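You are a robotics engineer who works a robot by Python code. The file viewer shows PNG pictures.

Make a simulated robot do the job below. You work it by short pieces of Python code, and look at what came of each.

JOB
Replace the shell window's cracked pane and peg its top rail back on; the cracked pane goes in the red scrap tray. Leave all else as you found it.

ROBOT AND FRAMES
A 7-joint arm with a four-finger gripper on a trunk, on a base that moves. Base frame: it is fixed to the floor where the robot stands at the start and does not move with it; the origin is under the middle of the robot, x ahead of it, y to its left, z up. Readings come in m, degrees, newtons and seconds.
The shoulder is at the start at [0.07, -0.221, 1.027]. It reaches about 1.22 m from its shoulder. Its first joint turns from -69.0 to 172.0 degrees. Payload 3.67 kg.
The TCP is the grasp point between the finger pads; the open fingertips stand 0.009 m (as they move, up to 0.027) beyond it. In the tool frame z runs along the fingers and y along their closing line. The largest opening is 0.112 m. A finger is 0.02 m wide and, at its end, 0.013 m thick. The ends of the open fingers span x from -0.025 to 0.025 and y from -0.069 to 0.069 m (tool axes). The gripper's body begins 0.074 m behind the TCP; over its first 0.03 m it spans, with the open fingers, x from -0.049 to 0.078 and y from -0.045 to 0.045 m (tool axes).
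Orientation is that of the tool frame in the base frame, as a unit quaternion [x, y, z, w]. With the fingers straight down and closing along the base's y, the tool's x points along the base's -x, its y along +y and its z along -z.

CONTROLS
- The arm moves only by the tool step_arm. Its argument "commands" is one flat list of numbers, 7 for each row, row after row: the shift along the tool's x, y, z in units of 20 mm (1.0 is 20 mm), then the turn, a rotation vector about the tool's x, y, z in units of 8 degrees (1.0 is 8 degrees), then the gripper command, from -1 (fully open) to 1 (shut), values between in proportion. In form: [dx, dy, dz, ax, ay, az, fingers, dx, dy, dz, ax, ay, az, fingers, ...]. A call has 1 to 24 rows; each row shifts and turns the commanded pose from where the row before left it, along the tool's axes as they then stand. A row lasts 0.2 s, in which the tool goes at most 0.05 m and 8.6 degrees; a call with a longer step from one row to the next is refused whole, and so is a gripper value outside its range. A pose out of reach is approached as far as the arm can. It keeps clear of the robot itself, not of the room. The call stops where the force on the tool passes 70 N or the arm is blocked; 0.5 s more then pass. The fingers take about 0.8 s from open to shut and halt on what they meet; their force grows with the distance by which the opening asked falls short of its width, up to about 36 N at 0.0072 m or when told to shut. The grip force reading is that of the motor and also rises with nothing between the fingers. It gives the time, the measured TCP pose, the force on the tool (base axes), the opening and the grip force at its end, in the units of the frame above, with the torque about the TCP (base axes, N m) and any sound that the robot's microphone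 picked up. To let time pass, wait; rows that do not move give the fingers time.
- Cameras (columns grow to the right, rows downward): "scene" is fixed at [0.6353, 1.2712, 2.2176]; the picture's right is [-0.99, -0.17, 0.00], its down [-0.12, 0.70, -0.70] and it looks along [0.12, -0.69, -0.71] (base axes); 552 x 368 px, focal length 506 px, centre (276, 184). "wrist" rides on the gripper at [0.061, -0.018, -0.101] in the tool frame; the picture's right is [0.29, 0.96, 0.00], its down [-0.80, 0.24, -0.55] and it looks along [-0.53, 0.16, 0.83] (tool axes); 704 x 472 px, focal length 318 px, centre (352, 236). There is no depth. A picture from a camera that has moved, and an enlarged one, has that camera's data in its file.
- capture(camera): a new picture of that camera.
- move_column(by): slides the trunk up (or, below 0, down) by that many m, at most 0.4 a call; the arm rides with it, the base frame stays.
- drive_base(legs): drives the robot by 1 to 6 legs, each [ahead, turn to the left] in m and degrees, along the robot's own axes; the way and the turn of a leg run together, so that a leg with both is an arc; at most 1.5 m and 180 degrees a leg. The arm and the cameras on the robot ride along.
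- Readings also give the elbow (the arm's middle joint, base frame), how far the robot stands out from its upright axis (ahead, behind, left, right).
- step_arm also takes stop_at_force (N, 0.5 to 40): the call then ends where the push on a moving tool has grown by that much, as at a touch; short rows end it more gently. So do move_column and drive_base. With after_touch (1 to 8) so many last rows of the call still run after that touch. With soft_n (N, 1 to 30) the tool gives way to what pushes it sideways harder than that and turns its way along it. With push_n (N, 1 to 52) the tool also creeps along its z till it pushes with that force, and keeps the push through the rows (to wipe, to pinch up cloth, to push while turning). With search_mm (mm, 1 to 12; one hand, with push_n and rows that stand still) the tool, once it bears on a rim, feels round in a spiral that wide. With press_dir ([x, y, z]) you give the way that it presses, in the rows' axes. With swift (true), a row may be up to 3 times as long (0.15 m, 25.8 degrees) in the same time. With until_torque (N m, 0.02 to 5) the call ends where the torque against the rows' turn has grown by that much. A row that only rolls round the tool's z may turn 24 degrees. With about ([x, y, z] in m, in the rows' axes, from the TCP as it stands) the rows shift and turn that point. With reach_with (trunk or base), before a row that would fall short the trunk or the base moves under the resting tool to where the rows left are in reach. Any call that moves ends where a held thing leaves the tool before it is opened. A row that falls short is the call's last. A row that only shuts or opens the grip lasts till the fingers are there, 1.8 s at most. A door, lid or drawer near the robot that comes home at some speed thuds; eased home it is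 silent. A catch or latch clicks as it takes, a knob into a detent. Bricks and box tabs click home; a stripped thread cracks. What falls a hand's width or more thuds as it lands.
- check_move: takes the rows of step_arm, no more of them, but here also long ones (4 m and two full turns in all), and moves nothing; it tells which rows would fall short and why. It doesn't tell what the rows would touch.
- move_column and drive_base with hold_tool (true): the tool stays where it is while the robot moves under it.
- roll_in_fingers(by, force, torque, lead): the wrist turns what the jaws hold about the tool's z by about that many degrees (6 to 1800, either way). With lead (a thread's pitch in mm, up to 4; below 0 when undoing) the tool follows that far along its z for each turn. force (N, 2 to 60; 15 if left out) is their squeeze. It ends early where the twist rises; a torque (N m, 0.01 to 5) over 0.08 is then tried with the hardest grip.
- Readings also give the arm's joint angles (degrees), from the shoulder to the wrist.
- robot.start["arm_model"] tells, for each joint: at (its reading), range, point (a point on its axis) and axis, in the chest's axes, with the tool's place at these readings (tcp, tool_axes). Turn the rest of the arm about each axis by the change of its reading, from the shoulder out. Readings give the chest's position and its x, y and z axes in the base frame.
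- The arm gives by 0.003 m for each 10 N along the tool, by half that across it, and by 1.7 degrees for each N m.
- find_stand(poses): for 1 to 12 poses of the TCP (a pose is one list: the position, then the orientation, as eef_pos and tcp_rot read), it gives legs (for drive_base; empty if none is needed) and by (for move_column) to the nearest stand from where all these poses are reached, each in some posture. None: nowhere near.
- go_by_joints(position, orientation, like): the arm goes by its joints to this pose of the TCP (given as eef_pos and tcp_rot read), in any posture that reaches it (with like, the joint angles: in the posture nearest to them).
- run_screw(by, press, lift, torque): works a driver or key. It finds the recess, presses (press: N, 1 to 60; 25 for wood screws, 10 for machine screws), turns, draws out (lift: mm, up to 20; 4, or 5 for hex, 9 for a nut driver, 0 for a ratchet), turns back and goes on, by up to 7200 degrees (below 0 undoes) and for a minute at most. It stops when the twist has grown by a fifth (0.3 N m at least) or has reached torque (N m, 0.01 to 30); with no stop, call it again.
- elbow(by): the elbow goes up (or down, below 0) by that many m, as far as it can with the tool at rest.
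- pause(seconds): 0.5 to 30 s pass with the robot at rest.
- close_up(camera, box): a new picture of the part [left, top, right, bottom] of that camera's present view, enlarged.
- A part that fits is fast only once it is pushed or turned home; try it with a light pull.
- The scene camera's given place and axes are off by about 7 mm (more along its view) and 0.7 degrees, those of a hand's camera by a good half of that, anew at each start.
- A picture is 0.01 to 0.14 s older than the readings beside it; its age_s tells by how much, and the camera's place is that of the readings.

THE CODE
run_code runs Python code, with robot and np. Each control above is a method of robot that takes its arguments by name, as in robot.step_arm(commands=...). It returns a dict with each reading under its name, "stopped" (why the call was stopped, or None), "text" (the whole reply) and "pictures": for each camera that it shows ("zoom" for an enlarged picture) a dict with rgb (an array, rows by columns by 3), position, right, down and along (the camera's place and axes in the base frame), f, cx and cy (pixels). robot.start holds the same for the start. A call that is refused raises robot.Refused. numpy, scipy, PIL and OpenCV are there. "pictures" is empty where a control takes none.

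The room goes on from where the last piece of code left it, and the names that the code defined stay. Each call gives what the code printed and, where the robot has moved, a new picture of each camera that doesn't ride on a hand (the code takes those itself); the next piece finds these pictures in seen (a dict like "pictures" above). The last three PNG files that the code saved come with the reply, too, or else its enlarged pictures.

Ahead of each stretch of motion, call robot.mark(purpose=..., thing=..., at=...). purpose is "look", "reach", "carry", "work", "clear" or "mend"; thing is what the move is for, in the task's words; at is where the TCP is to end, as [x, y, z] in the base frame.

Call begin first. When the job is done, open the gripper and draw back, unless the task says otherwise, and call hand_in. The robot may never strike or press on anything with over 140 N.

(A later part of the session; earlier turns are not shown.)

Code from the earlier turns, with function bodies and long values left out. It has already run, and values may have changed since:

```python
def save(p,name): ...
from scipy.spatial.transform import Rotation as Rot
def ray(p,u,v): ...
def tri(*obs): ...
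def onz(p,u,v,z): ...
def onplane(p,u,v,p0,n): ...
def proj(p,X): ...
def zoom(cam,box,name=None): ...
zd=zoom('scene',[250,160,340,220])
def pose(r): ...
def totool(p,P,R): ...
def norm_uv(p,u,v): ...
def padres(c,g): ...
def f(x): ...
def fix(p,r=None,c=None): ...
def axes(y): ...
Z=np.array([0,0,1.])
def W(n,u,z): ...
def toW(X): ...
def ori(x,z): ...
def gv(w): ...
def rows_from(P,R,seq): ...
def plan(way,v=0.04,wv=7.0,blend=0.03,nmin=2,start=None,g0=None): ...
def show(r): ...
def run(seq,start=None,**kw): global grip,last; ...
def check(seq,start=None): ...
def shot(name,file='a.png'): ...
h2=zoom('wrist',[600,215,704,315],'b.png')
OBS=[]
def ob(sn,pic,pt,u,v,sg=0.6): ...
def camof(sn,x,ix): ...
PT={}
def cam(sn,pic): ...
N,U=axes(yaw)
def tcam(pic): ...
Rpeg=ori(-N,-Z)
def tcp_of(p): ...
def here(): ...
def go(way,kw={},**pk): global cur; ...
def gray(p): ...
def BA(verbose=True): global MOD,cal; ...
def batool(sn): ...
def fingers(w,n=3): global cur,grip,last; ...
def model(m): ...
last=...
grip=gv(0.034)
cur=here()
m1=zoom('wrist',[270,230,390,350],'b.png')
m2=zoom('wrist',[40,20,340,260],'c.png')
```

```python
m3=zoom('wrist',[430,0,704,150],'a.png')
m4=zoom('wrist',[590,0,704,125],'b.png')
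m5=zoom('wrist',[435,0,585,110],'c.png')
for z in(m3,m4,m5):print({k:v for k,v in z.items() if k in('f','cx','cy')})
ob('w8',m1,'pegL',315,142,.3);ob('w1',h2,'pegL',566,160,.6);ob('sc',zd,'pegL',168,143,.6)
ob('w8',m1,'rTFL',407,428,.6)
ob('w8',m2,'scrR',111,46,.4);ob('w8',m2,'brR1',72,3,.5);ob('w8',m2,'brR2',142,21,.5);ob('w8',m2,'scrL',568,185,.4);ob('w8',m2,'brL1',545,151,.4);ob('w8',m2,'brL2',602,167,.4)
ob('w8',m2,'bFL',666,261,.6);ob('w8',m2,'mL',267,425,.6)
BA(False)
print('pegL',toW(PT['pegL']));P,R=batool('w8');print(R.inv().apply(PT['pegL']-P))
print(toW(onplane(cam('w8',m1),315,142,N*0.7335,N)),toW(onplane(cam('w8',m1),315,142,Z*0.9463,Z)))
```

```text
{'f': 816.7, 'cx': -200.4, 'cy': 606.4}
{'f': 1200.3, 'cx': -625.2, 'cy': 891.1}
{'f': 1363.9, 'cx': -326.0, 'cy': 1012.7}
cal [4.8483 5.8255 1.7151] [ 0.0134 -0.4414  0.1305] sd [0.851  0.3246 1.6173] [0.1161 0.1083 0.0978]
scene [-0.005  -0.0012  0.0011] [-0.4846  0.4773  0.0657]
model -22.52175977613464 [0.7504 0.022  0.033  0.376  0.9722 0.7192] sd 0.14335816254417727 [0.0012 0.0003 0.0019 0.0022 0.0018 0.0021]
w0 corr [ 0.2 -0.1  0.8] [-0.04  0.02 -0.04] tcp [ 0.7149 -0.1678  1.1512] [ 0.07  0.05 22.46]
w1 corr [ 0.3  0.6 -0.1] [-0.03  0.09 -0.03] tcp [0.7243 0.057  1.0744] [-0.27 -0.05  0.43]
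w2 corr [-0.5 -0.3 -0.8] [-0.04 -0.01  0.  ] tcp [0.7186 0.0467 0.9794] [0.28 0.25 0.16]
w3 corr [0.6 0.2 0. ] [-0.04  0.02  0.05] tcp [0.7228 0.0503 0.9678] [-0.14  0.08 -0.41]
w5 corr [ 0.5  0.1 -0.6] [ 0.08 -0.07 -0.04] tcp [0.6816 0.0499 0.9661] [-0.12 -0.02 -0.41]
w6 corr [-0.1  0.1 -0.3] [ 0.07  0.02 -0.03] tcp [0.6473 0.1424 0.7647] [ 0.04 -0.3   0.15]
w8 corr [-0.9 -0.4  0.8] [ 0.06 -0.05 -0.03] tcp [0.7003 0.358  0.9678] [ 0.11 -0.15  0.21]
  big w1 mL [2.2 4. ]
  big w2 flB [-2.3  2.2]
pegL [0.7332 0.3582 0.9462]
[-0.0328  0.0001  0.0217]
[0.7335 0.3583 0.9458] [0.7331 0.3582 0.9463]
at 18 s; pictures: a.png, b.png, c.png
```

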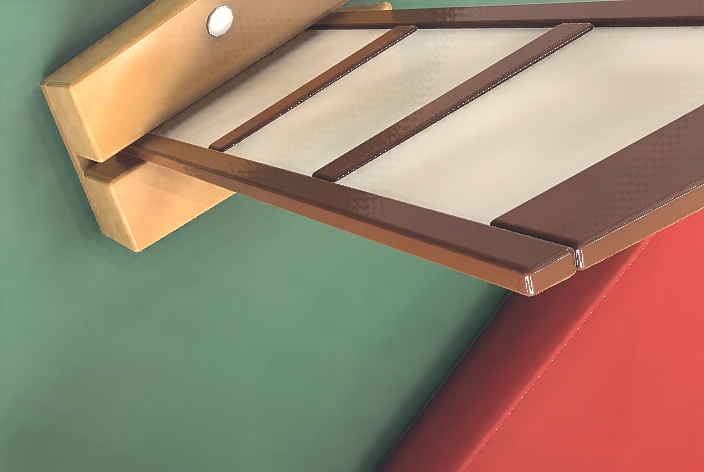

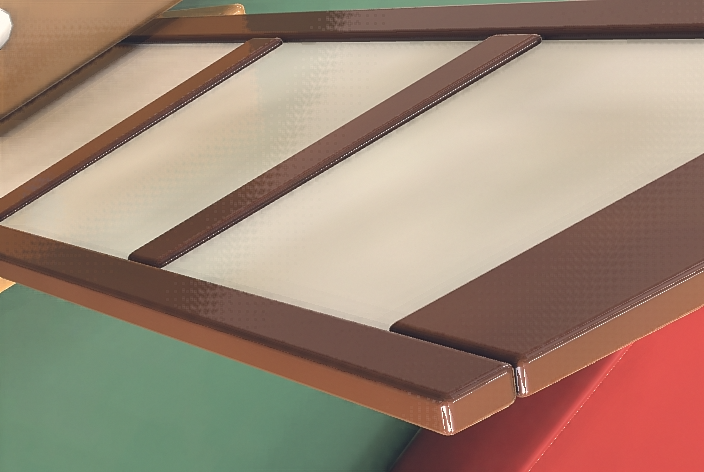

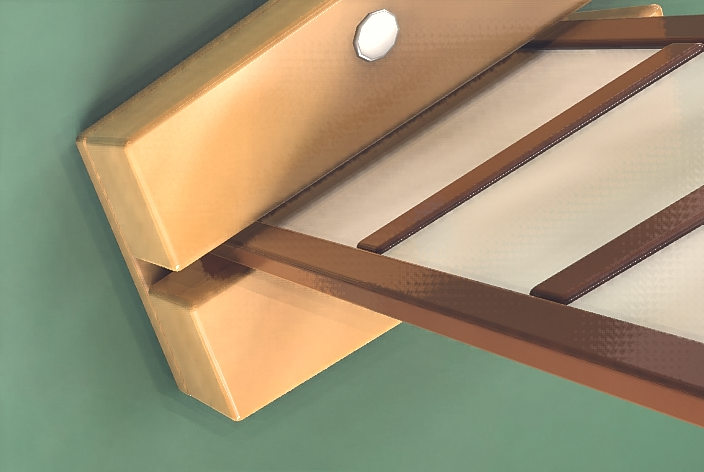

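```python
go([(cur[0]+N*0.0218+Z*0.0005,Rpeg,gv(0.026))],v=0.008,blend=0.004)
w9=shot('w9',None);k1=zoom('wrist',[280,205,400,325],'b.png')
```

```text
t 19.9 W [0.7211 0.3612 0.9668] F [ 0.4 -0.5 -0.5] M [ 0.    0.   -0.01] w 0.026 ff 0.1 stop None j [142.5, -12.5, 17.0, 82.1, -1.1, -58.8, 44.4]
   ["joints allow a turn about the tool's z of: [10.0, -250.0]"]
   err mm [-1.7747  2.9221 -0.63  ] deg [-0.11 -0.02 -0.34]
   cam-based [0.7216 0.3599 0.9666] err [-1.3  1.6 -0.8] [-0.07 -0.01 -0.39]
at 20 s; pictures: scene, b.png
```

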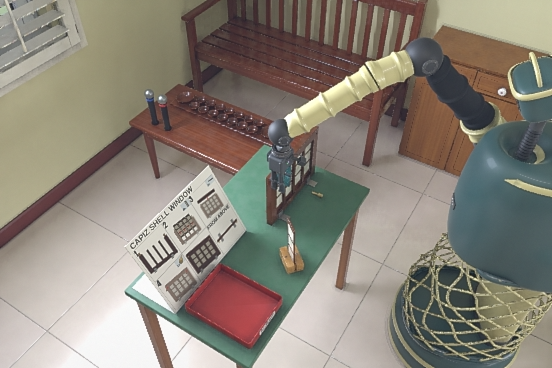

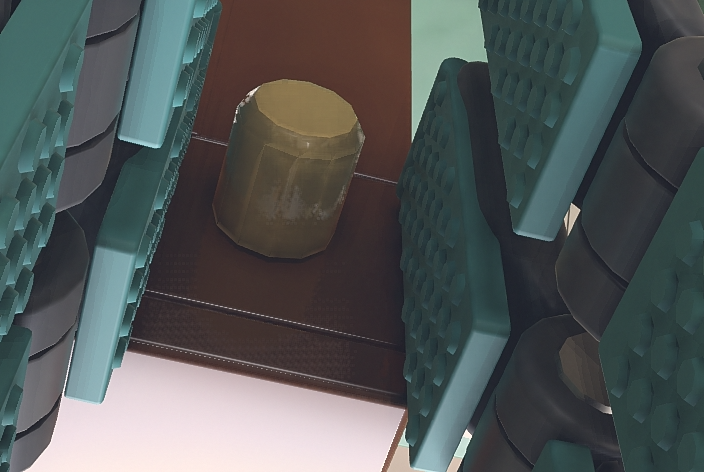

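```python
d=-U*0.0013+N*0.001+Z*0.0008
seq=[(cur[0]+d,cur[1],gv(0.02)),(cur[0]+d,cur[1],gv(0.012)),(cur[0]+d,cur[1],gv(0.006)),(cur[0]+d,cur[1],gv(0.006))]
run(seq,start=cur);cur=here();print(toW(cur[0]))
k1=zoom('wrist',[280,205,400,325],'b.png')
```

```text
t 20.8 W [0.7231 0.3596 0.9668] F [-1.   0.5  0.7] M [ 0.01 -0.01  0.  ] w 0.015 ff 32.4 stop None j [142.5, -12.3, 17.0, 82.0, -1.1, -58.9, 44.3]
   ['mean force: [0.15, 0.15, -0.22]', "joints allow a turn about the tool's z of: [10.0, -250.0]"]
   err mm [ 0.5582  1.0392 -0.5849] deg [-0.04 -0.02  0.04]
[0.7226 0.3586 0.9671]
at 21 s; pictures: scene, b.png
```

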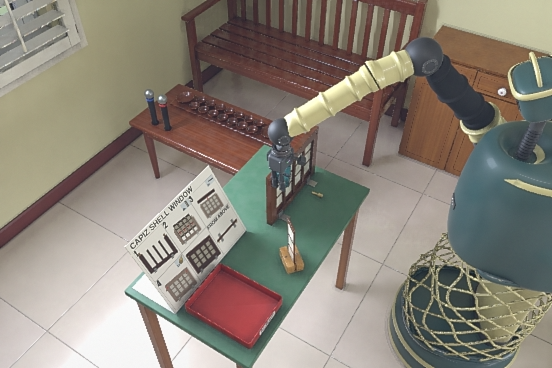

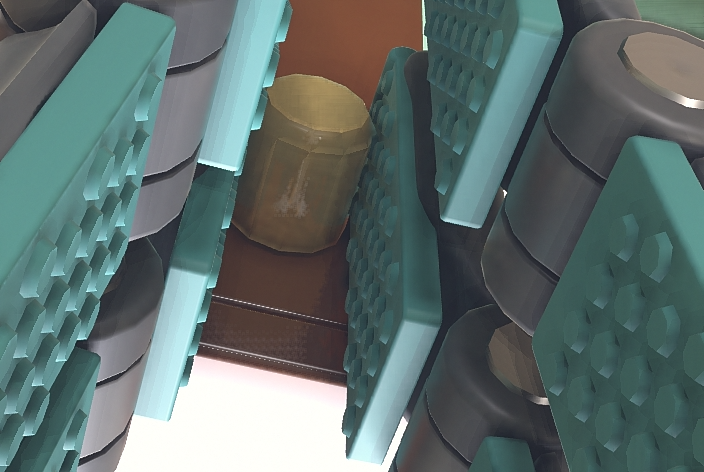

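```python
pegL_in=cur
robot.mark(purpose='work',thing='left peg: pull it out',at=list(cur[0]-N*0.04))
go([(cur[0]-N*0.04,cur[1],grip)],kw=dict(stop_at_force=30),v=0.005,blend=0.004)
w10=shot('w10');k5=zoom('wrist',[280,205,400,325],'b.png')
```

```text
t 23.3 W [0.682  0.3578 0.9683] F [-0.3  0.3 -0.9] M [0.   0.   0.02] w 0.015 ff 31.9 stop None j [146.1, -13.2, 18.6, 87.5, 0.0, -56.5, 45.5]
   ["joints allow a turn about the tool's z of: [0.0, -260.0]"]
   err mm [-0.604  -0.8315  1.2325] deg [-0.05 -0.03  0.07]
   cam-based [0.6819 0.356  0.9684] err [-0.7 -2.6  1.3] [-0.03 -0.02 -0.1 ]
at 23 s; pictures: scene, a.png, b.png
```

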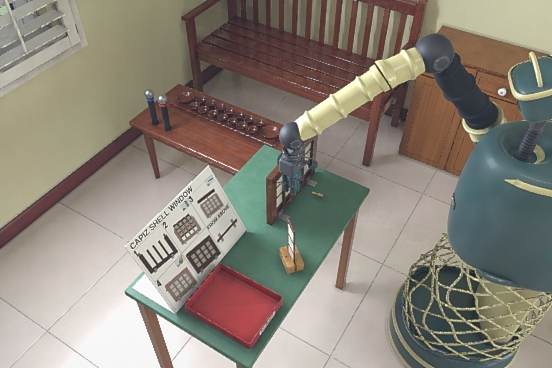

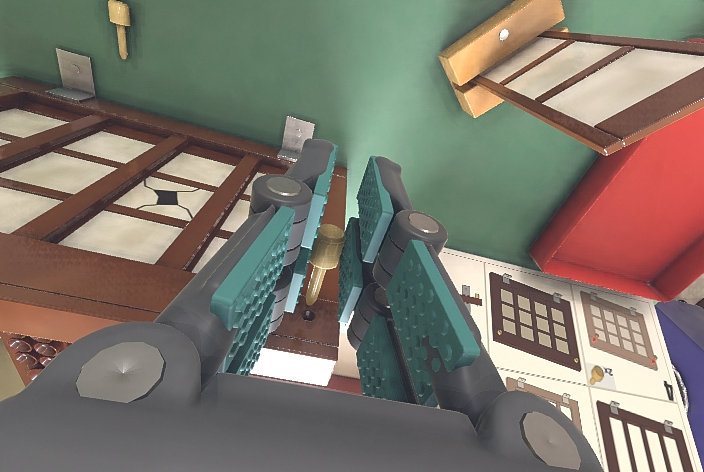

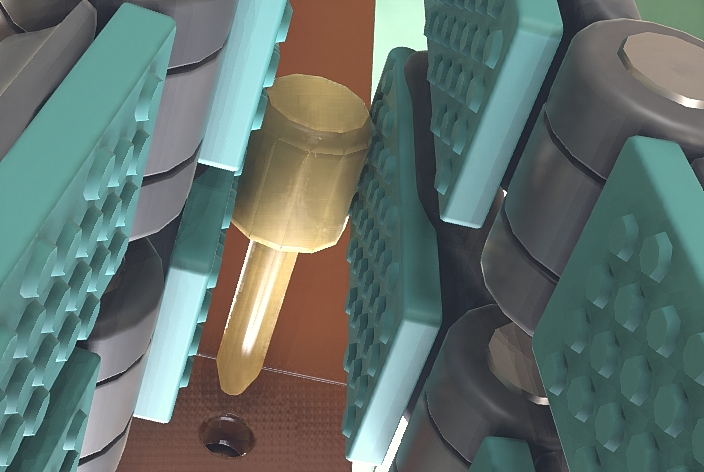

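```python
n1=zoom('wrist',[430,0,704,165],'a.png');n2=zoom('wrist',[570,85,704,175],'b.png');n3=zoom('wrist',[40,0,200,110],'c.png')
for z in(n1,n2,n3):print({k:v for k,v in z.items() if k in('f','cx','cy')})
robot.mark(purpose='carry',thing='left peg: lay it on the table',at=list(W(0.645,0.27,0.747)))
go([(W(0.648,0.28,0.83),Rpeg,grip),(W(0.645,0.27,0.754),Rpeg,grip)],v=0.035,blend=0.025)
go([(W(*toW(cur[0])[:2],0.743),cur[1],grip)],kw=dict(stop_at_force=2.0),v=0.002,blend=0.001)
```

```text
{'f': 816.7, 'cx': -200.4, 'cy': 606.4}
{'f': 1667.0, 'cx': -1142.0, 'cy': 791.9}
{'f': 1363.9, 'cx': 1347.5, 'cy': 1012.7}
t 25.7 W [0.6475 0.2745 0.7538] F [ 0.1 -0.8 -0.9] M [ 0.02 -0.02  0.02] w 0.015 ff 32.2 stop None j [136.4, -13.0, 15.0, 103.9, -2.4, -31.2, 44.2]
   ["joints allow a turn about the tool's z of: [10.0, -260.0]"]
   err mm [ 2.4541  4.4579 -0.2   ] deg [-0.04  0.22  0.24]
   cam-based [0.6461 0.2729 0.7526] err [ 1.1  2.9 -1.4] [-0.03  0.16  0.18]
t 27.5 W [0.6464 0.2716 0.7466] F [ 0.3 -0.1  2.3] M [ 0.02 -0.03  0.01] w 0.015 ff 32.1 stop stopped in row 6: the force on the tool changed by as much as was asked; the commanded pose now lies on the row's line, as far along as the tool got j [135.9, -13.1, 14.8, 104.0, -2.4, -30.5, 44.1]
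   ["joints allow a turn about the tool's z of: [20.0, -260.0]", "stopped in row 6: the force on the tool changed by as much as was asked; the commanded pose now lies on the row's line, as far along as the tool got"]
   err mm [ 0.2179 -1.2466  3.6   ] deg [-0.01  0.06  0.06]
   cam-based [0.6465 0.2715 0.7465] err [ 0.4 -1.3  3.5] [-0.06 -0.17  0.02]
at 28 s; pictures: scene, a.png, b.png, c.png
```

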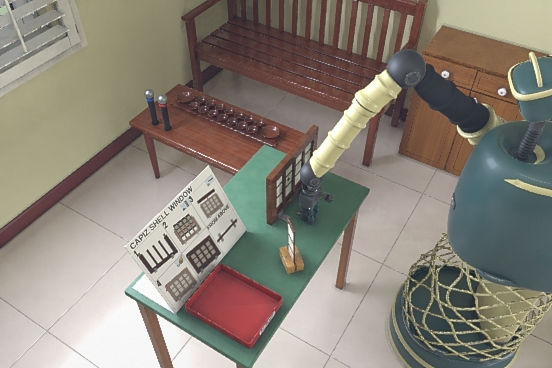

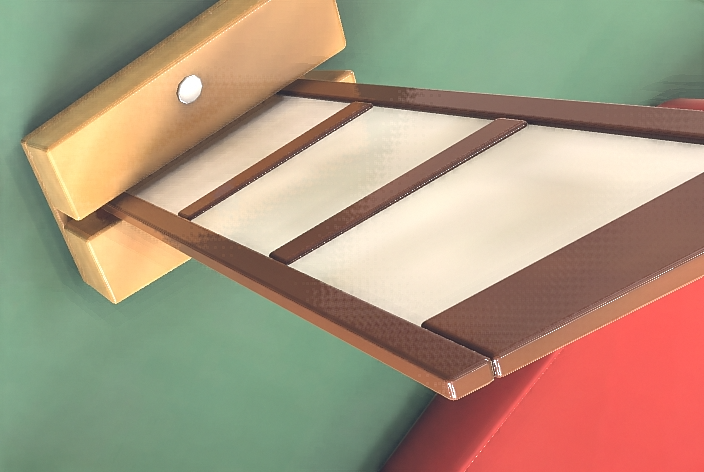

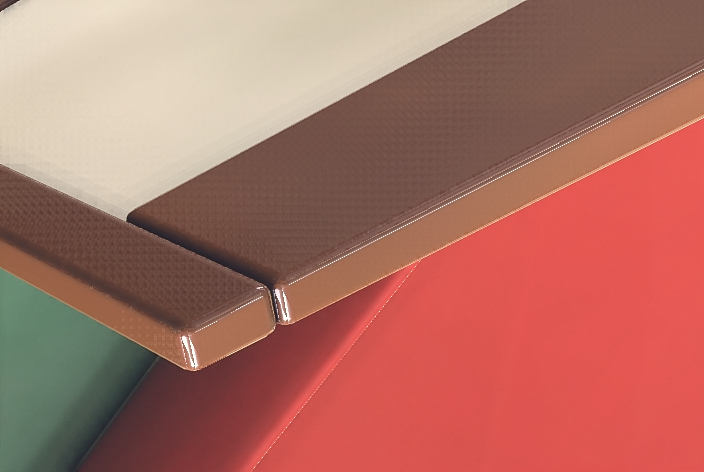

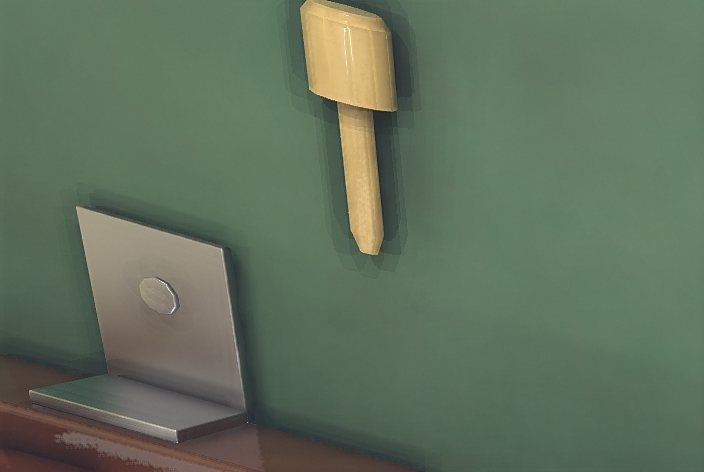

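```python
pegL_lay=cur
robot.mark(purpose='clear',thing='left peg',at=list(cur[0]))
last=robot.step_arm(commands=[0,0,0,0,0,0,gv(0.012), 0,0,0,0,0,0,gv(0.018), 0,0,0,0,0,0,gv(0.026), 0,0,0,0,0,0,gv(0.034)]);grip=gv(0.034);show(last);cur=here()
k6=zoom('wrist',[280,205,400,325],'b.png')
Rrail=ori(-U,-Z)
def mixR(a,b,t): return a*Rot.from_rotvec((a.inv()*b).as_rotvec()*t)
way=[(cur[0]+Z*0.035,Rpeg,grip),(W(0.668,0.235,0.99),mixR(Rpeg,Rrail,0.62),gv(0.04)),(W(0.70,0.215,1.035),mixR(Rpeg,Rrail,0.82),gv(0.044)),(W(0.7614,0.2045,1.035),Rrail,gv(0.044)),(W(0.7614,0.2045,0.971),Rrail,gv(0.044))]
seq=plan(way,start=cur,v=0.035,blend=0.02);print(len(seq));check(seq,cur)
for p,r,g in seq: print(toW(p),round(np.degrees((r*Rpeg.inv()).as_rotvec())[2],1))
```

```text
t 28.7 W [0.6464 0.2718 0.7471] F [-0.4  0.7  1.2] M [ 0.07  0.01 -0.03] w 0.0337 ff 0.0 stop None j [135.9, -13.1, 14.8, 104.1, -2.4, -30.5, 44.1]
   ['mean force: [-0.06, -0.38, 1.04]', "joints allow a turn about the tool's z of: [20.0, -260.0]"]
17
every row is in reach
[0.6466 0.2717 0.762 ] 0.1
[0.6477 0.2697 0.7928] 3.0
[0.6503 0.2653 0.8185] 9.8
[0.653  0.2607 0.8441] 16.7
[0.6556 0.2562 0.8698] 23.6
[0.6583 0.2516 0.8959] 30.6
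[0.6609 0.2471 0.9215] 37.4
[0.6636 0.2426 0.9471] 44.3
[0.6663 0.238  0.9733] 51.3
[0.6725 0.2323 0.9958] 58.2
[0.6845 0.2247 1.0132] 65.1
[0.6977 0.217  1.0299] 72.1
[0.7198 0.2116 1.035 ] 79.0
[0.7459 0.2071 1.035 ] 85.9
[0.7611 0.2046 1.0205] 89.9
[0.7614 0.2045 0.9861] 90.0
[0.7614 0.2045 0.971 ] 90.0
at 29 s; pictures: scene, b.png
```

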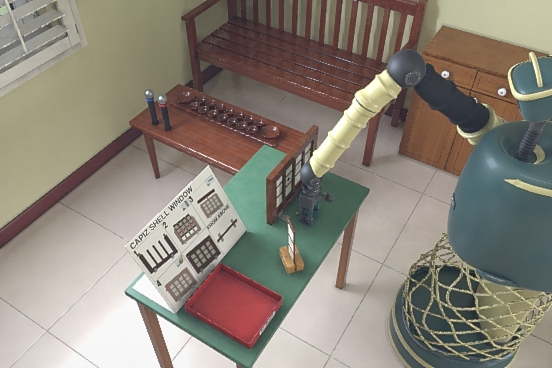

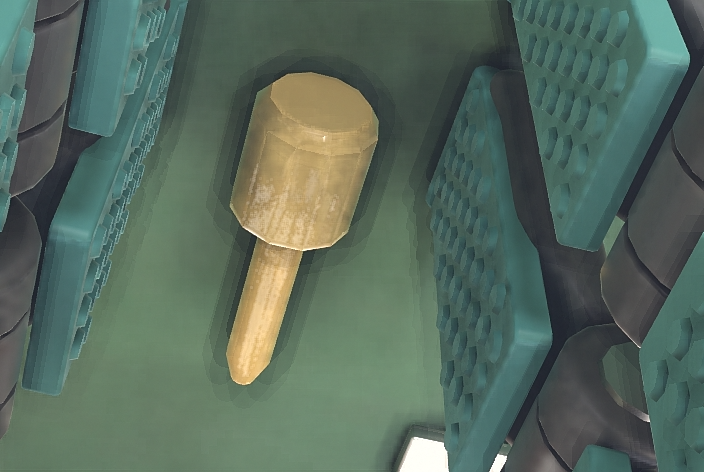

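```python
def goseq(seq,**kw):
    global cur
    r=run(seq,start=cur,**kw);cur=here()
    print('   cam-based',toW(cur[0]),'err',(toW(cur[0]-seq[-1][0])*1000).round(1),np.degrees(toW((cur[1]*seq[-1][1].inv()).as_rotvec())).round(2))
    return r
seq=seq[:14]+[(W(0.759,0.205,z),Rrail,gv(0.046)) for z in(1.028,)]+[(W(0.7614,0.2045,z),Rrail,gv(0.046)) for z in(1.013,0.996,0.981,0.973)]
robot.mark(purpose='reach',thing='top rail',at=list(W(0.7614,0.2045,0.972)))
goseq(seq)
w11=shot('w11');o1=zoom('wrist',[250,60,450,330],'b.png')
print({k:v for k,v in o1.items() if k in('f','cx','cy')})
```

```text
t 33.0 W [0.7597 0.2065 0.9707] F [0.  0.4 0.2] M [-0.03  0.02 -0.01] w 0.0458 ff 0.1 stop None j [140.5, 14.8, 30.9, 93.1, -34.2, -61.1, -32.2]
   ["joints allow a turn about the tool's z of: [150.0, -160.0]"]
   err mm [-1.7112  2.0377 -2.3   ] deg [0.19 0.29 0.32]
   cam-based [0.7614 0.2061 0.9709] err [ 0.   1.6 -2.1] [0.02 0.27 0.13]
{'f': 555.7, 'cx': 355.5, 'cy': 307.7}
at 33 s; pictures: scene, a.png, b.png
```

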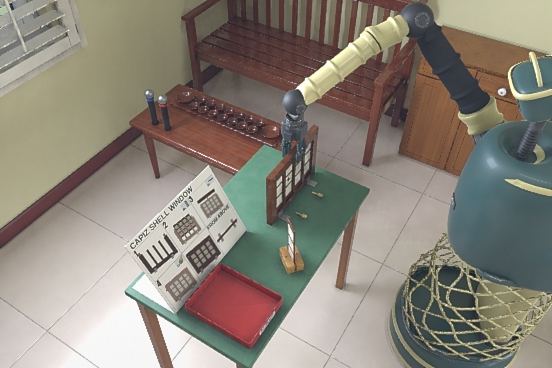

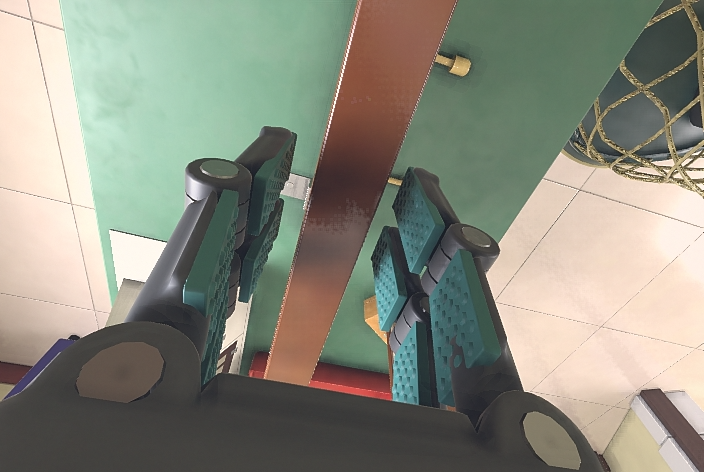

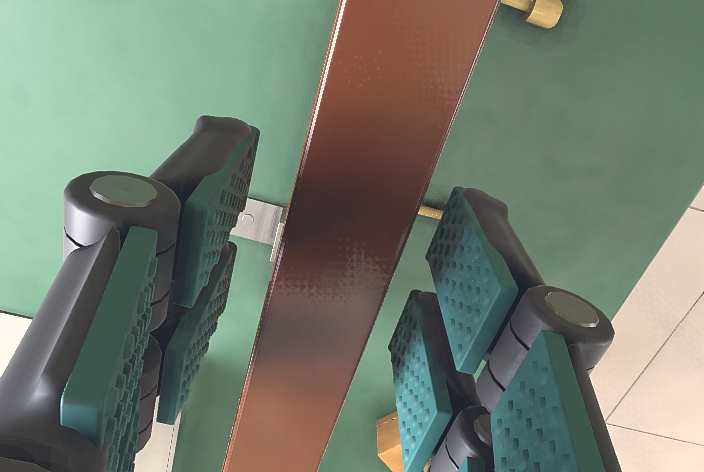

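```python
t=tcam(w11)
for a,b in [((357,0),(459,0)),((264,378),(309,384))]:
    print(onplane(t,*a,[0,0,-0.0013],[0,0,1]),onplane(t,*b,[0,0,-0.0013],[0,0,1]))
t=tcam(o1)
for a,b in [((338,0),(501,0)),((222,470),(318,470))]:
    print(onplane(t,*a,[0,0,-0.0013],[0,0,1]),onplane(t,*b,[0,0,-0.0013],[0,0,1]))
print(np.degrees(toW((cur[1]*Rrail.inv()).as_rotvec())))
```

```text
[ 0.0709 -0.013  -0.0013] [ 0.078   0.0112 -0.0013]
[-0.0965 -0.0135 -0.0013] [-0.0949  0.0104 -0.0013]
[ 0.0573 -0.0131 -0.0013] [ 0.0644  0.0111 -0.0013]
[-0.0561 -0.0136 -0.0013] [-0.0488  0.0106 -0.0013]
[0.0202 0.273  0.126 ]
at 33 s; pictures: none, as the robot has not moved
```

```python
Pn=cur[0]+N*0.0012-U*0.001;Rn=Rot.from_rotvec(-U*np.radians(0.27)-Z*np.radians(0.2))*cur[1]
goseq([(Pn,Rn,gv(w)) for w in(0.034,0.024,0.014,0.014)])
```

```text
t 34.3 W [0.7624 0.2056 0.9717] F [-0.5  0.2 -0.1] M [-0.29  0.04  0.09] w 0.0238 ff 34.2 stop None j [140.6, 14.9, 30.7, 93.1, -34.4, -60.9, -32.2]
   ['mean force: [-1.05, 0.48, 0.07]', "joints allow a turn about the tool's z of: [150.0, -160.0]"]
   err mm [-0.2581  0.4419  0.7913] deg [ 0.04  0.09 -0.01]
   cam-based [0.7636 0.2041 0.971 ] err [ 1.  -1.   0.1] [0.16 0.06 0.09]
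at 34 s; pictures: scene
```

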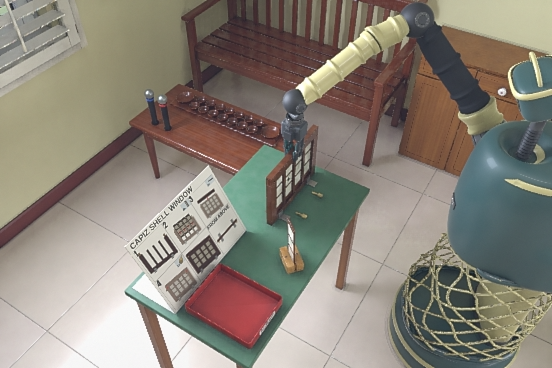

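```python
rail_in=cur
robot.mark(purpose='work',thing='top rail: lift it off',at=list(cur[0]+Z*0.055))
go([(cur[0]+Z*0.055,cur[1],grip)],kw=dict(stop_at_force=25),v=0.005,blend=0.004)
w12=shot('w12');o2=zoom('scene',[250,105,340,200],'b.png')
```

```text
t 37.4 W [0.7627 0.2043 1.0258] F [-0.2 -0.9 -1.7] M [-0.    0.01  0.  ] w 0.0238 ff 34.0 stop None j [143.4, 15.2, 31.6, 90.7, -32.4, -65.7, -33.7]
   ["joints allow a turn about the tool's z of: [160.0, -160.0]"]
   err mm [-0.948   0.1638 -0.2142] deg [ 0.07 -0.1  -0.11]
   cam-based [0.7642 0.202  1.0261] err [ 0.5 -2.1  0.1] [ 0.02 -0.02  0.05]
at 37 s; pictures: scene, a.png, b.png
```

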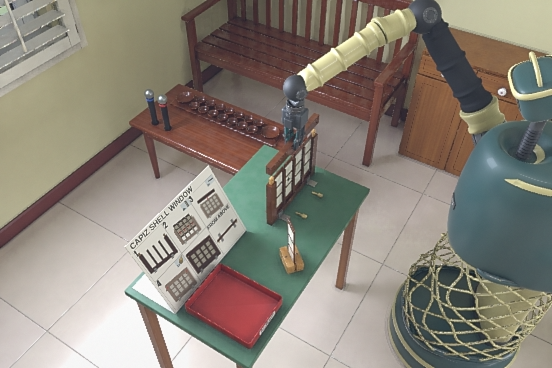

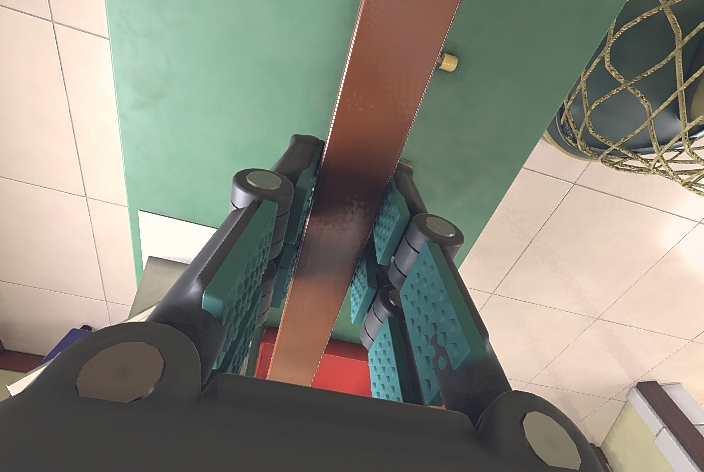

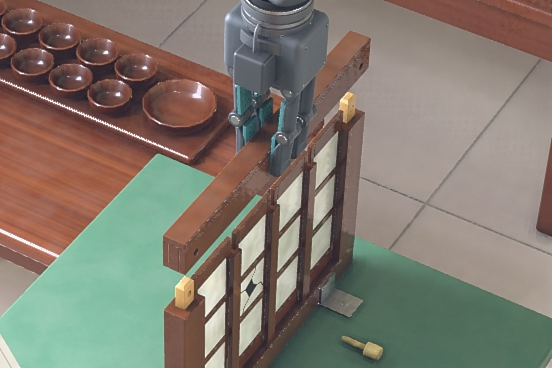

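```python
o3=zoom('scene',[255,150,315,200],'a.png');o4=zoom('scene',[285,110,335,160],'b.png')
for z in(o3,o4):print({k:v for k,v in z.items() if k in('f','cx','cy')})
rail_up=cur
Rr=Rrail
robot.mark(purpose='carry',thing='top rail: set it on the table',at=list(W(0.585,0.195,0.757)))
go([(W(0.70,0.20,1.03),Rr,grip),(W(0.60,0.195,0.92),Rr,grip),(W(0.585,0.195,0.84),Rr,grip),(W(0.585,0.195,0.767),Rr,grip)],v=0.03,blend=0.025)
go([(W(*toW(cur[0])[:2],0.750),cur[1],grip)],kw=dict(stop_at_force=3.0),v=0.002,blend=0.001)
w13=shot('w13','c.png')
```

```text
{'f': 3720.7, 'cx': 209.8, 'cy': 250.2}
{'f': 3720.7, 'cx': 25.8, 'cy': 544.6}
t 40.7 W [0.5863 0.1974 0.7672] F [-1.  -0.2 -1.5] M [ 0.    0.   -0.02] w 0.0238 ff 33.9 stop None j [138.1, 3.4, 24.9, 118.2, -40.7, -30.1, -13.8]
   ["joints allow a turn about the tool's z of: [110.0, -180.0]"]
   err mm [1.2923 2.386  0.2   ] deg [-0.32 -0.06 -0.09]
   cam-based [0.586  0.1957 0.7662] err [ 1.   0.7 -0.8] [-0.28 -0.03  0.15]
t 43.0 W [0.5847 0.1978 0.7558] F [ 0.4  0.4 -1.7] M [0.01 0.02 0.  ] w 0.0238 ff 33.8 stop stopped in row 9: the force on the tool changed by as much as was asked; the commanded pose now lies on the row's line, as far along as the tool got j [137.3, 2.9, 24.4, 118.3, -41.0, -28.6, -13.5]
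   ["joints allow a turn about the tool's z of: [110.0, -180.0]", "stopped in row 9: the force on the tool changed by as much as was asked; the commanded pose now lies on the row's line, as far along as the tool got"]
   err mm [-1.3059  2.0653  5.8   ] deg [ 0.37 -0.03 -0.08]
   cam-based [0.5861 0.1973 0.7553] err [0.  1.5 5.3] [ 0.33  0.07 -0.02]
at 43 s; pictures: scene, a.png, b.png, c.png
```

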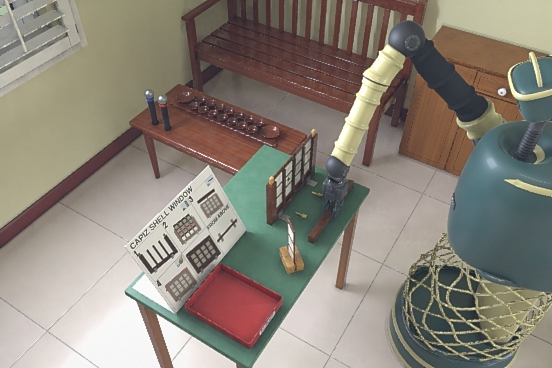

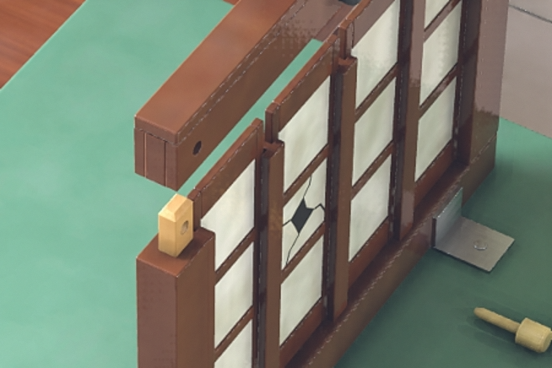

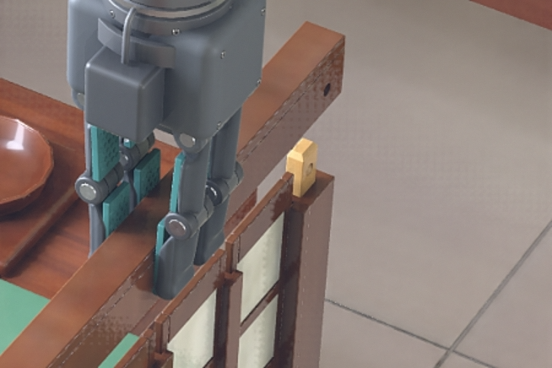

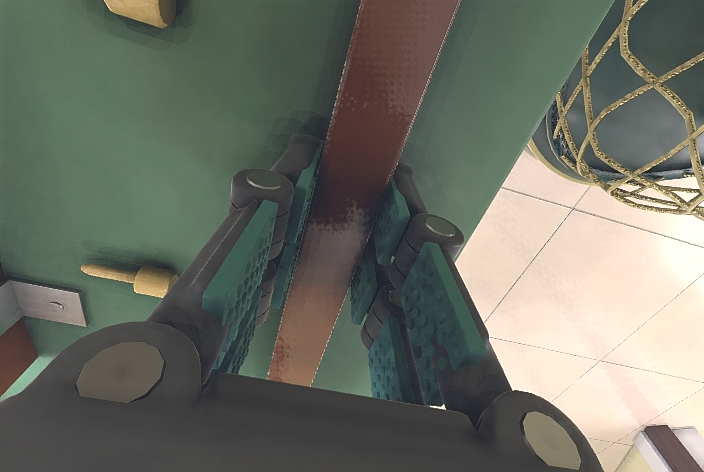

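```python
rail_lay=cur
robot.mark(purpose='clear',thing='top rail',at=list(cur[0]+Z*0.05))
last=robot.step_arm(commands=[0,0,0,0,0,0,gv(0.022), 0,0,0,0,0,0,gv(0.032), 0,0,0,0,0,0,gv(0.046)]);grip=gv(0.046);show(last);cur=here()
w14=shot('w14','c.png')
robot.mark(purpose='reach',thing='cracked pane',at=list(W(0.7625,0.24,0.955)))
go([(cur[0]+Z*0.07,Rrail,grip),(W(0.675,0.228,1.012),Rrail,gv(0.036)),(W(0.7625,0.24,1.012),Rrail,gv(0.034)),(W(0.7625,0.24,0.995),Rrail,gv(0.034))],v=0.035,blend=0.02)
w15=shot('w15');p1=zoom('wrist',[250,90,450,330],'b.png')
print({k:v for k,v in p1.items() if k in('f','cx','cy')})
```

```text
t 43.9 W [0.5842 0.197  0.755 ] F [0.4 0.3 0.7] M [0.   0.   0.03] w 0.0458 ff 0.1 stop None j [137.2, 2.9, 24.3, 118.2, -40.9, -28.6, -13.4]
   ['mean force: [-0.18, 0.07, -0.27]', "joints allow a turn about the tool's z of: [110.0, -180.0]"]
t 47.1 W [0.7605 0.2424 0.9972] F [ 0.1  0.2 -0.6] M [ 0.02 -0.01  0.  ] w 0.0339 ff 0.1 stop None j [140.3, 11.9, 32.6, 89.0, -32.4, -63.8, -31.7]
   ["joints allow a turn about the tool's z of: [140.0, -160.0]"]
   err mm [-1.9668  2.3898  2.2   ] deg [ 0.13 -0.22  0.07]
   cam-based [0.7613 0.2403 0.9973] err [-1.2  0.3  2.3] [ 0.1  -0.14 -0.03]
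{'f': 625.1, 'cx': 355.9, 'cy': 287.1}
at 47 s; pictures: scene, c.png, a.png, b.png
```

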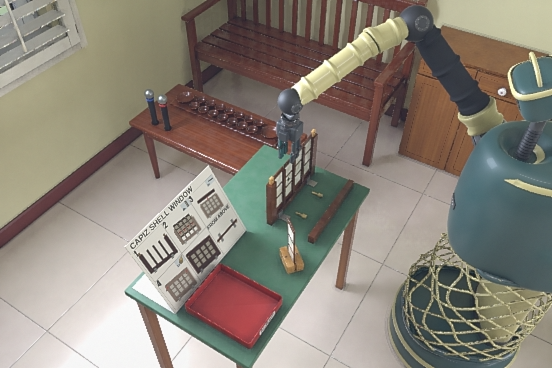

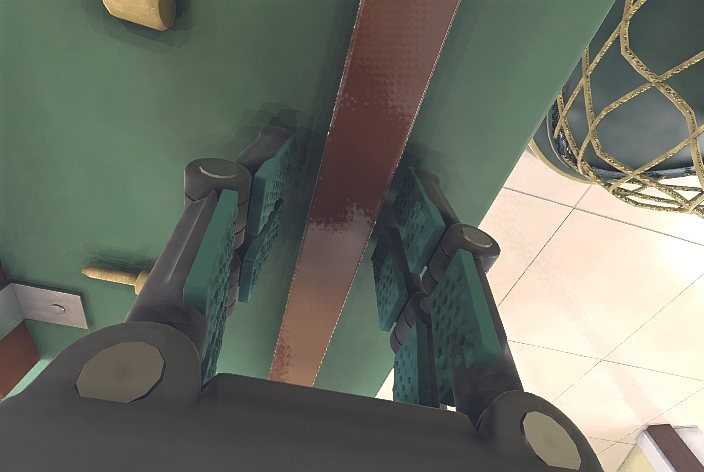

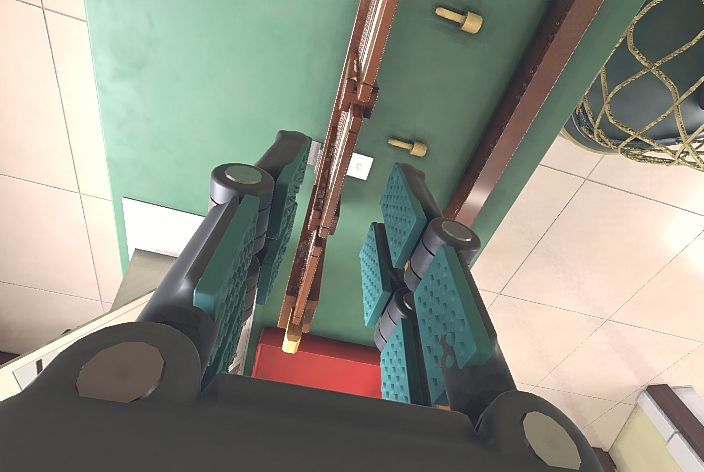

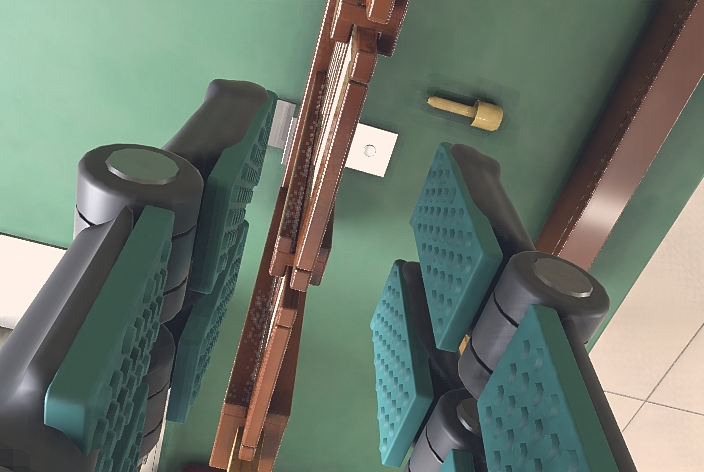

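```python
p2=zoom('wrist',[320,65,400,145],'a.png');p3=zoom('wrist',[285,195,365,275],'b.png');p4=zoom('scene',[260,135,320,195],'c.png')
for z in(p2,p3,p4):print({k:v for k,v in z.items() if k in('f','cx','cy')})
```

```text
{'f': 1875.4, 'cx': 304.8, 'cy': 1008.9}
{'f': 1875.4, 'cx': 511.3, 'cy': 241.9}
{'f': 3100.6, 'cx': 190.1, 'cy': 300.5}
at 47 s; pictures: a.png, b.png, c.png
```

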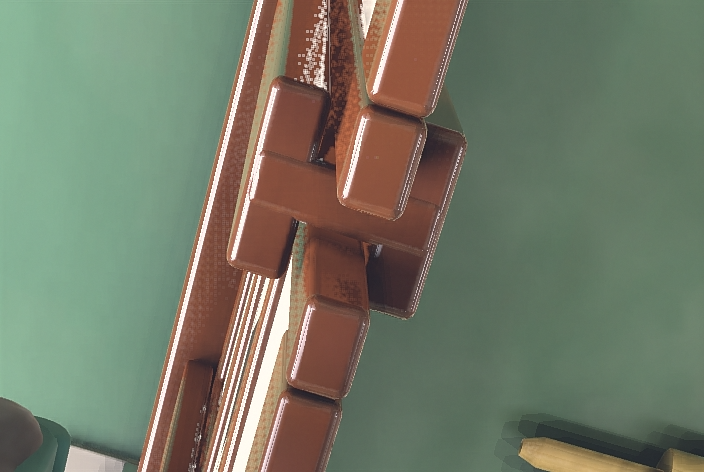

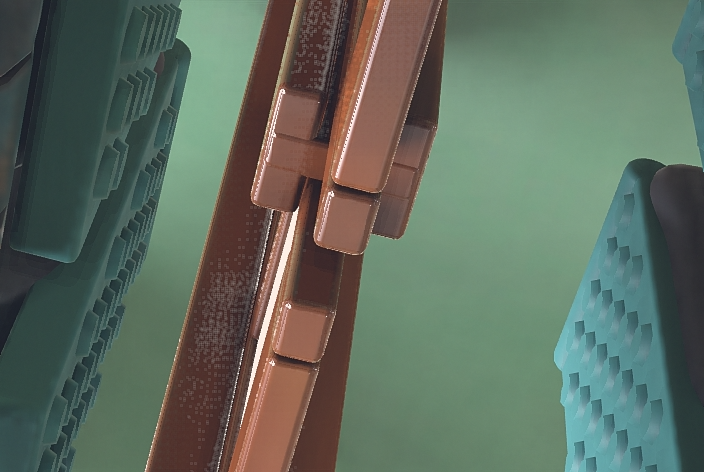

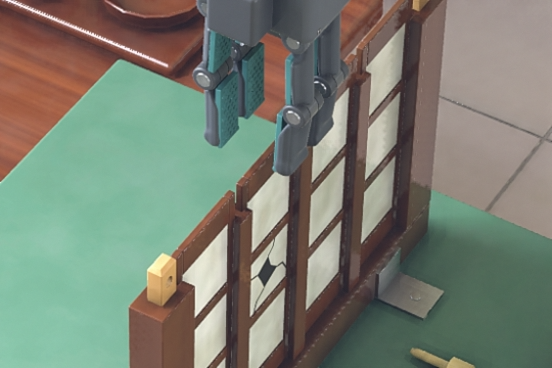

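```python
OBS[:]=[o for o in OBS if o[1] not in('mL','mR')]
ob('w15',p1,'scrL',370,151,.5);ob('w15',p1,'brL1',398,133,.6);ob('w15',p1,'brL2',386,177,.6)
ob('w10',n3,'scrR',158,295,.4);ob('w10',n3,'brR1',77,206,.4);ob('w10',n3,'brR2',225,250,.4);ob('w10',k5,'holeL',226,436,.3);ob('sc',zd,'dummy',0,0)
OBS[:]=[o for o in OBS if o[1] not in('dummy','holeL')]
ob('w10',n1,'sscr',189,89,.4);ob('w8',m5,'sscr',376,35,.4)
ob('w10',n1,'s1',50,150);ob('w8',m5,'s1',128,145);ob('w10',n1,'s2',78,219);ob('w8',m5,'s2',177,270);ob('w10',n1,'s3',115,303);ob('w8',m5,'s3',237,420);ob('w10',n1,'s4',23,143);ob('w8',m5,'s4',78,140)
ob('w10',n2,'sp1',190,352,.4);ob('w8',m4,'sp1',447,418,.4)
ob('w10',n2,'sp2',129,217,.4);ob('w8',m4,'sp2',391,328,.4)
ob('w10',n1,'sp3',524,122,.5);ob('w8',m4,'sp3',540,38,.5)
ob('w10',n1,'sp4',271,256,.5);ob('w8',m4,'sp4',130,257,.5)
ob('w10',w10,'scrL',297,133,1)
BA()
for pic,pts,z in [(p2,[(274,75),(467,134),(413,320),(226,263),(331,95),(298,222),(380,247)],0.934),(p3,[(280,86),(438,124),(402,240),(250,205),(324,93),(297,211)],0.934)]:
    for uv in pts: print(uv,toW(onz(cam('w15',pic),*uv,z)))
for z in(0.942,0.946,0.95):
    print(z,[toW(onz(cam('w15',pic),*uv,z))[:2] for pic,uv in[(p2,(307,293)),(p2,(370,312)),(p2,(340,205)),(p3,(314,242)),(p3,(364,255)),(p3,(283,302))]])
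```

```text
cal [4.6718 5.7395 2.142 ] [-0.0365 -0.3999  0.1079] sd [0.7876 0.309  1.5031] [0.1128 0.1034 0.0942]
scene [-0.0052 -0.0016  0.    ] [-0.4721  0.4644  0.0483]
model -22.50939515852058 [0.7507 0.022  0.0329 0.3758 0.9717 0.7194] sd 0.135563849530045 [0.001  0.0003 0.0018 0.002  0.0016 0.0019]
w0 corr [ 0.2 -0.4  0.9] [-0.05  0.01 -0.04] tcp [ 0.7149 -0.1681  1.1513] [ 0.07  0.05 22.46]
w1 corr [ 0.4  0.4 -0.6] [-0.02  0.12 -0.03] tcp [0.7243 0.0568 1.0739] [-0.26 -0.03  0.43]
w10 corr [0.4 0.  0. ] [0.08 0.05 0.12] tcp [0.6822 0.3563 0.9684] [-0.01  0.04 -0.4 ]
w15 corr [-0.3  0.5  0.1] [ 0.05  0.04 -0.02] tcp [0.761  0.2409 0.9975] [ 0.04 -0.2  89.95]
w2 corr [-1.1 -0.4 -0.5] [-0.06 -0.1   0.02] tcp [0.7181 0.0465 0.9797] [0.27 0.16 0.18]
w3 corr [ 0.4  0.2 -0. ] [-0.04  0.    0.03] tcp [0.7226 0.0503 0.9678] [-0.14  0.06 -0.42]
w5 corr [ 0.5  0.  -0.6] [ 0.07 -0.07 -0.04] tcp [0.6817 0.0499 0.9661] [-0.12 -0.02 -0.41]
w6 corr [-0.1 -0.1  0. ] [ 0.07  0.   -0.03] tcp [0.6474 0.1422 0.7651] [ 0.04 -0.31  0.15]
w8 corr [-0.4 -0.   0.6] [-0.06  0.03 -0.08] tcp [0.7006 0.3581 0.9675] [-0.   -0.08  0.15]
  big w2 flB [-2.1  1.8]
  big w8 brR2 [0.2 2.1]
brL1 [0.7121 0.2994 0.7217]
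brL2 [0.7118 0.329  0.7216]
brR1 [0.7118 0.0795 0.7215]
brR2 [0.7117 0.109  0.7211]
c1 [ 0.5144 -0.009   0.7203]
c2 [ 1.0235 -0.0091  0.7134]
ct [ 1.0441 -0.4583  0.4394]
flA [ 1.0273 -0.8156  0.    ]
flB [ 1.0269 -0.2134  0.0002]
holeR [0.7488 0.0503 0.9475]
jR1 [0.7499 0.0324 0.9338]
jR2 [0.7497 0.0675 0.9338]
jR3 [0.751  0.0323 0.9628]
pegL [0.7335 0.3583 0.9458]
pegR [0.7337 0.0504 0.9457]
s1 [0.6173 0.4287 0.7585]
s2 [0.6335 0.4471 0.7592]
s3 [0.6548 0.4723 0.7598]
s4 [0.6175 0.4287 0.7192]
scrL [0.7258 0.3139 0.7229]
scrR [0.7256 0.0941 0.7224]
sp1 [0.6305 0.4618 0.9322]
sp2 [0.6236 0.4643 0.9134]
sp3 [0.5843 0.4948 0.8645]
sp4 [0.6226 0.4627 0.8565]
sscr [0.5894 0.4631 0.7607]
(274, 75) [0.7707 0.196  0.934 ]
(467, 134) [0.7549 0.1957 0.934 ]
(413, 320) [0.7545 0.2105 0.934 ]
(226, 263) [0.7707 0.2105 0.934 ]
(331, 95) [0.766  0.1961 0.934 ]
(298, 222) [0.7659 0.2058 0.934 ]
(380, 247) [0.7589 0.2058 0.934 ]
(280, 86) [0.7708 0.2683 0.934 ]
(438, 124) [0.7547 0.268  0.934 ]
(402, 240) [0.7546 0.2825 0.934 ]
(250, 205) [0.7707 0.2828 0.934 ]
(324, 93) [0.7664 0.2678 0.934 ]
(297, 211) [0.7659 0.2821 0.934 ]
0.942 [array([0.7641, 0.2091]), array([0.7589, 0.2091]), array([0.7635, 0.2022]), array([0.7638, 0.2799]), array([0.7587, 0.28  ]), array([0.7652, 0.288 ])]
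0.946 [array([0.7643, 0.2083]), array([0.7593, 0.2082]), array([0.7637, 0.2015]), array([0.7641, 0.2772]), array([0.7591, 0.2773]), array([0.7654, 0.285 ])]
0.95 [array([0.7646, 0.2074]), array([0.7596, 0.2073]), array([0.764 , 0.2008]), array([0.7643, 0.2745]), array([0.7595, 0.2746]), array([0.7656, 0.2821])]
at 47 s; pictures: none, as the robot has not moved
```

```python
off=batool('w15')[0]-cur[0]
go([(W(0.7620,0.2398,0.9625)-off,Rrail,gv(0.02))],v=0.012,blend=0.006)
w16=shot('w16');q1=zoom('wrist',[280,110,420,320],'b.png')
print({k:v for k,v in q1.items() if k in('f','cx','cy')})
```

```text
t 48.4 W [0.7609 0.2404 0.9626] F [ 0.8  0.4 -0.3] M [ 0.    0.   -0.01] w 0.0194 ff 0.0 stop None j [138.7, 11.6, 31.6, 90.5, -33.1, -60.6, -31.3]
   ["joints allow a turn about the tool's z of: [140.0, -160.0]"]
   err mm [-1.4368  1.1821  0.3039] deg [ 0.13 -0.22  0.07]
   cam-based [0.7596 0.2392 0.9622] err [-2.7 -0.  -0.1] [ 0.09 -0.02 -0.02]
{'f': 714.4, 'cx': 356.5, 'cy': 283.2}
at 48 s; pictures: scene, a.png, b.png
```

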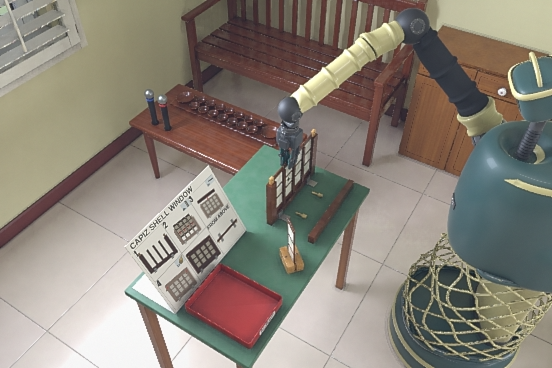

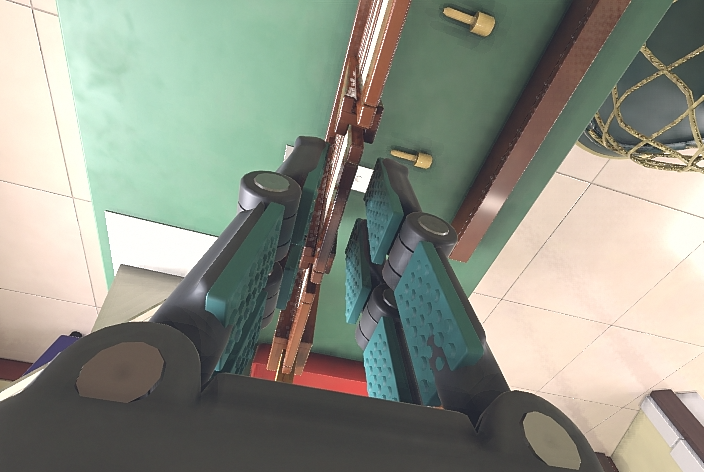

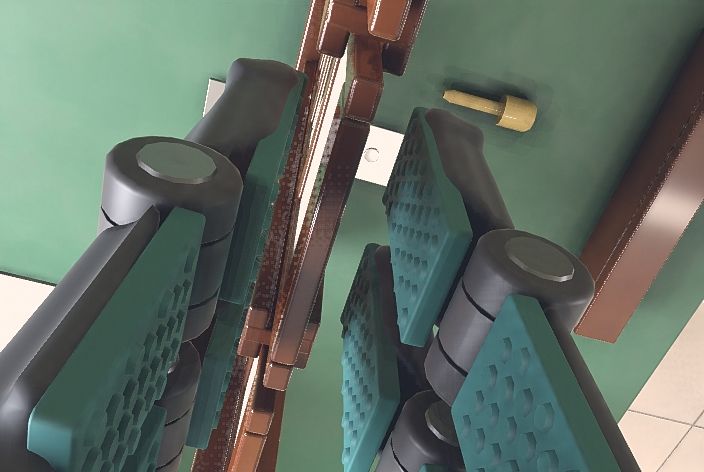

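```python
q2=zoom('wrist',[325,90,405,170],'a.png');q3=zoom('wrist',[280,235,360,315],'b.png')
for z in(q2,q3):print({k:v for k,v in z.items() if k in('f','cx','cy')})
```

```text
{'f': 1875.4, 'cx': 275.3, 'cy': 861.4}
{'f': 1875.4, 'cx': 540.8, 'cy': 5.9}
at 48 s; pictures: a.png, b.png
```

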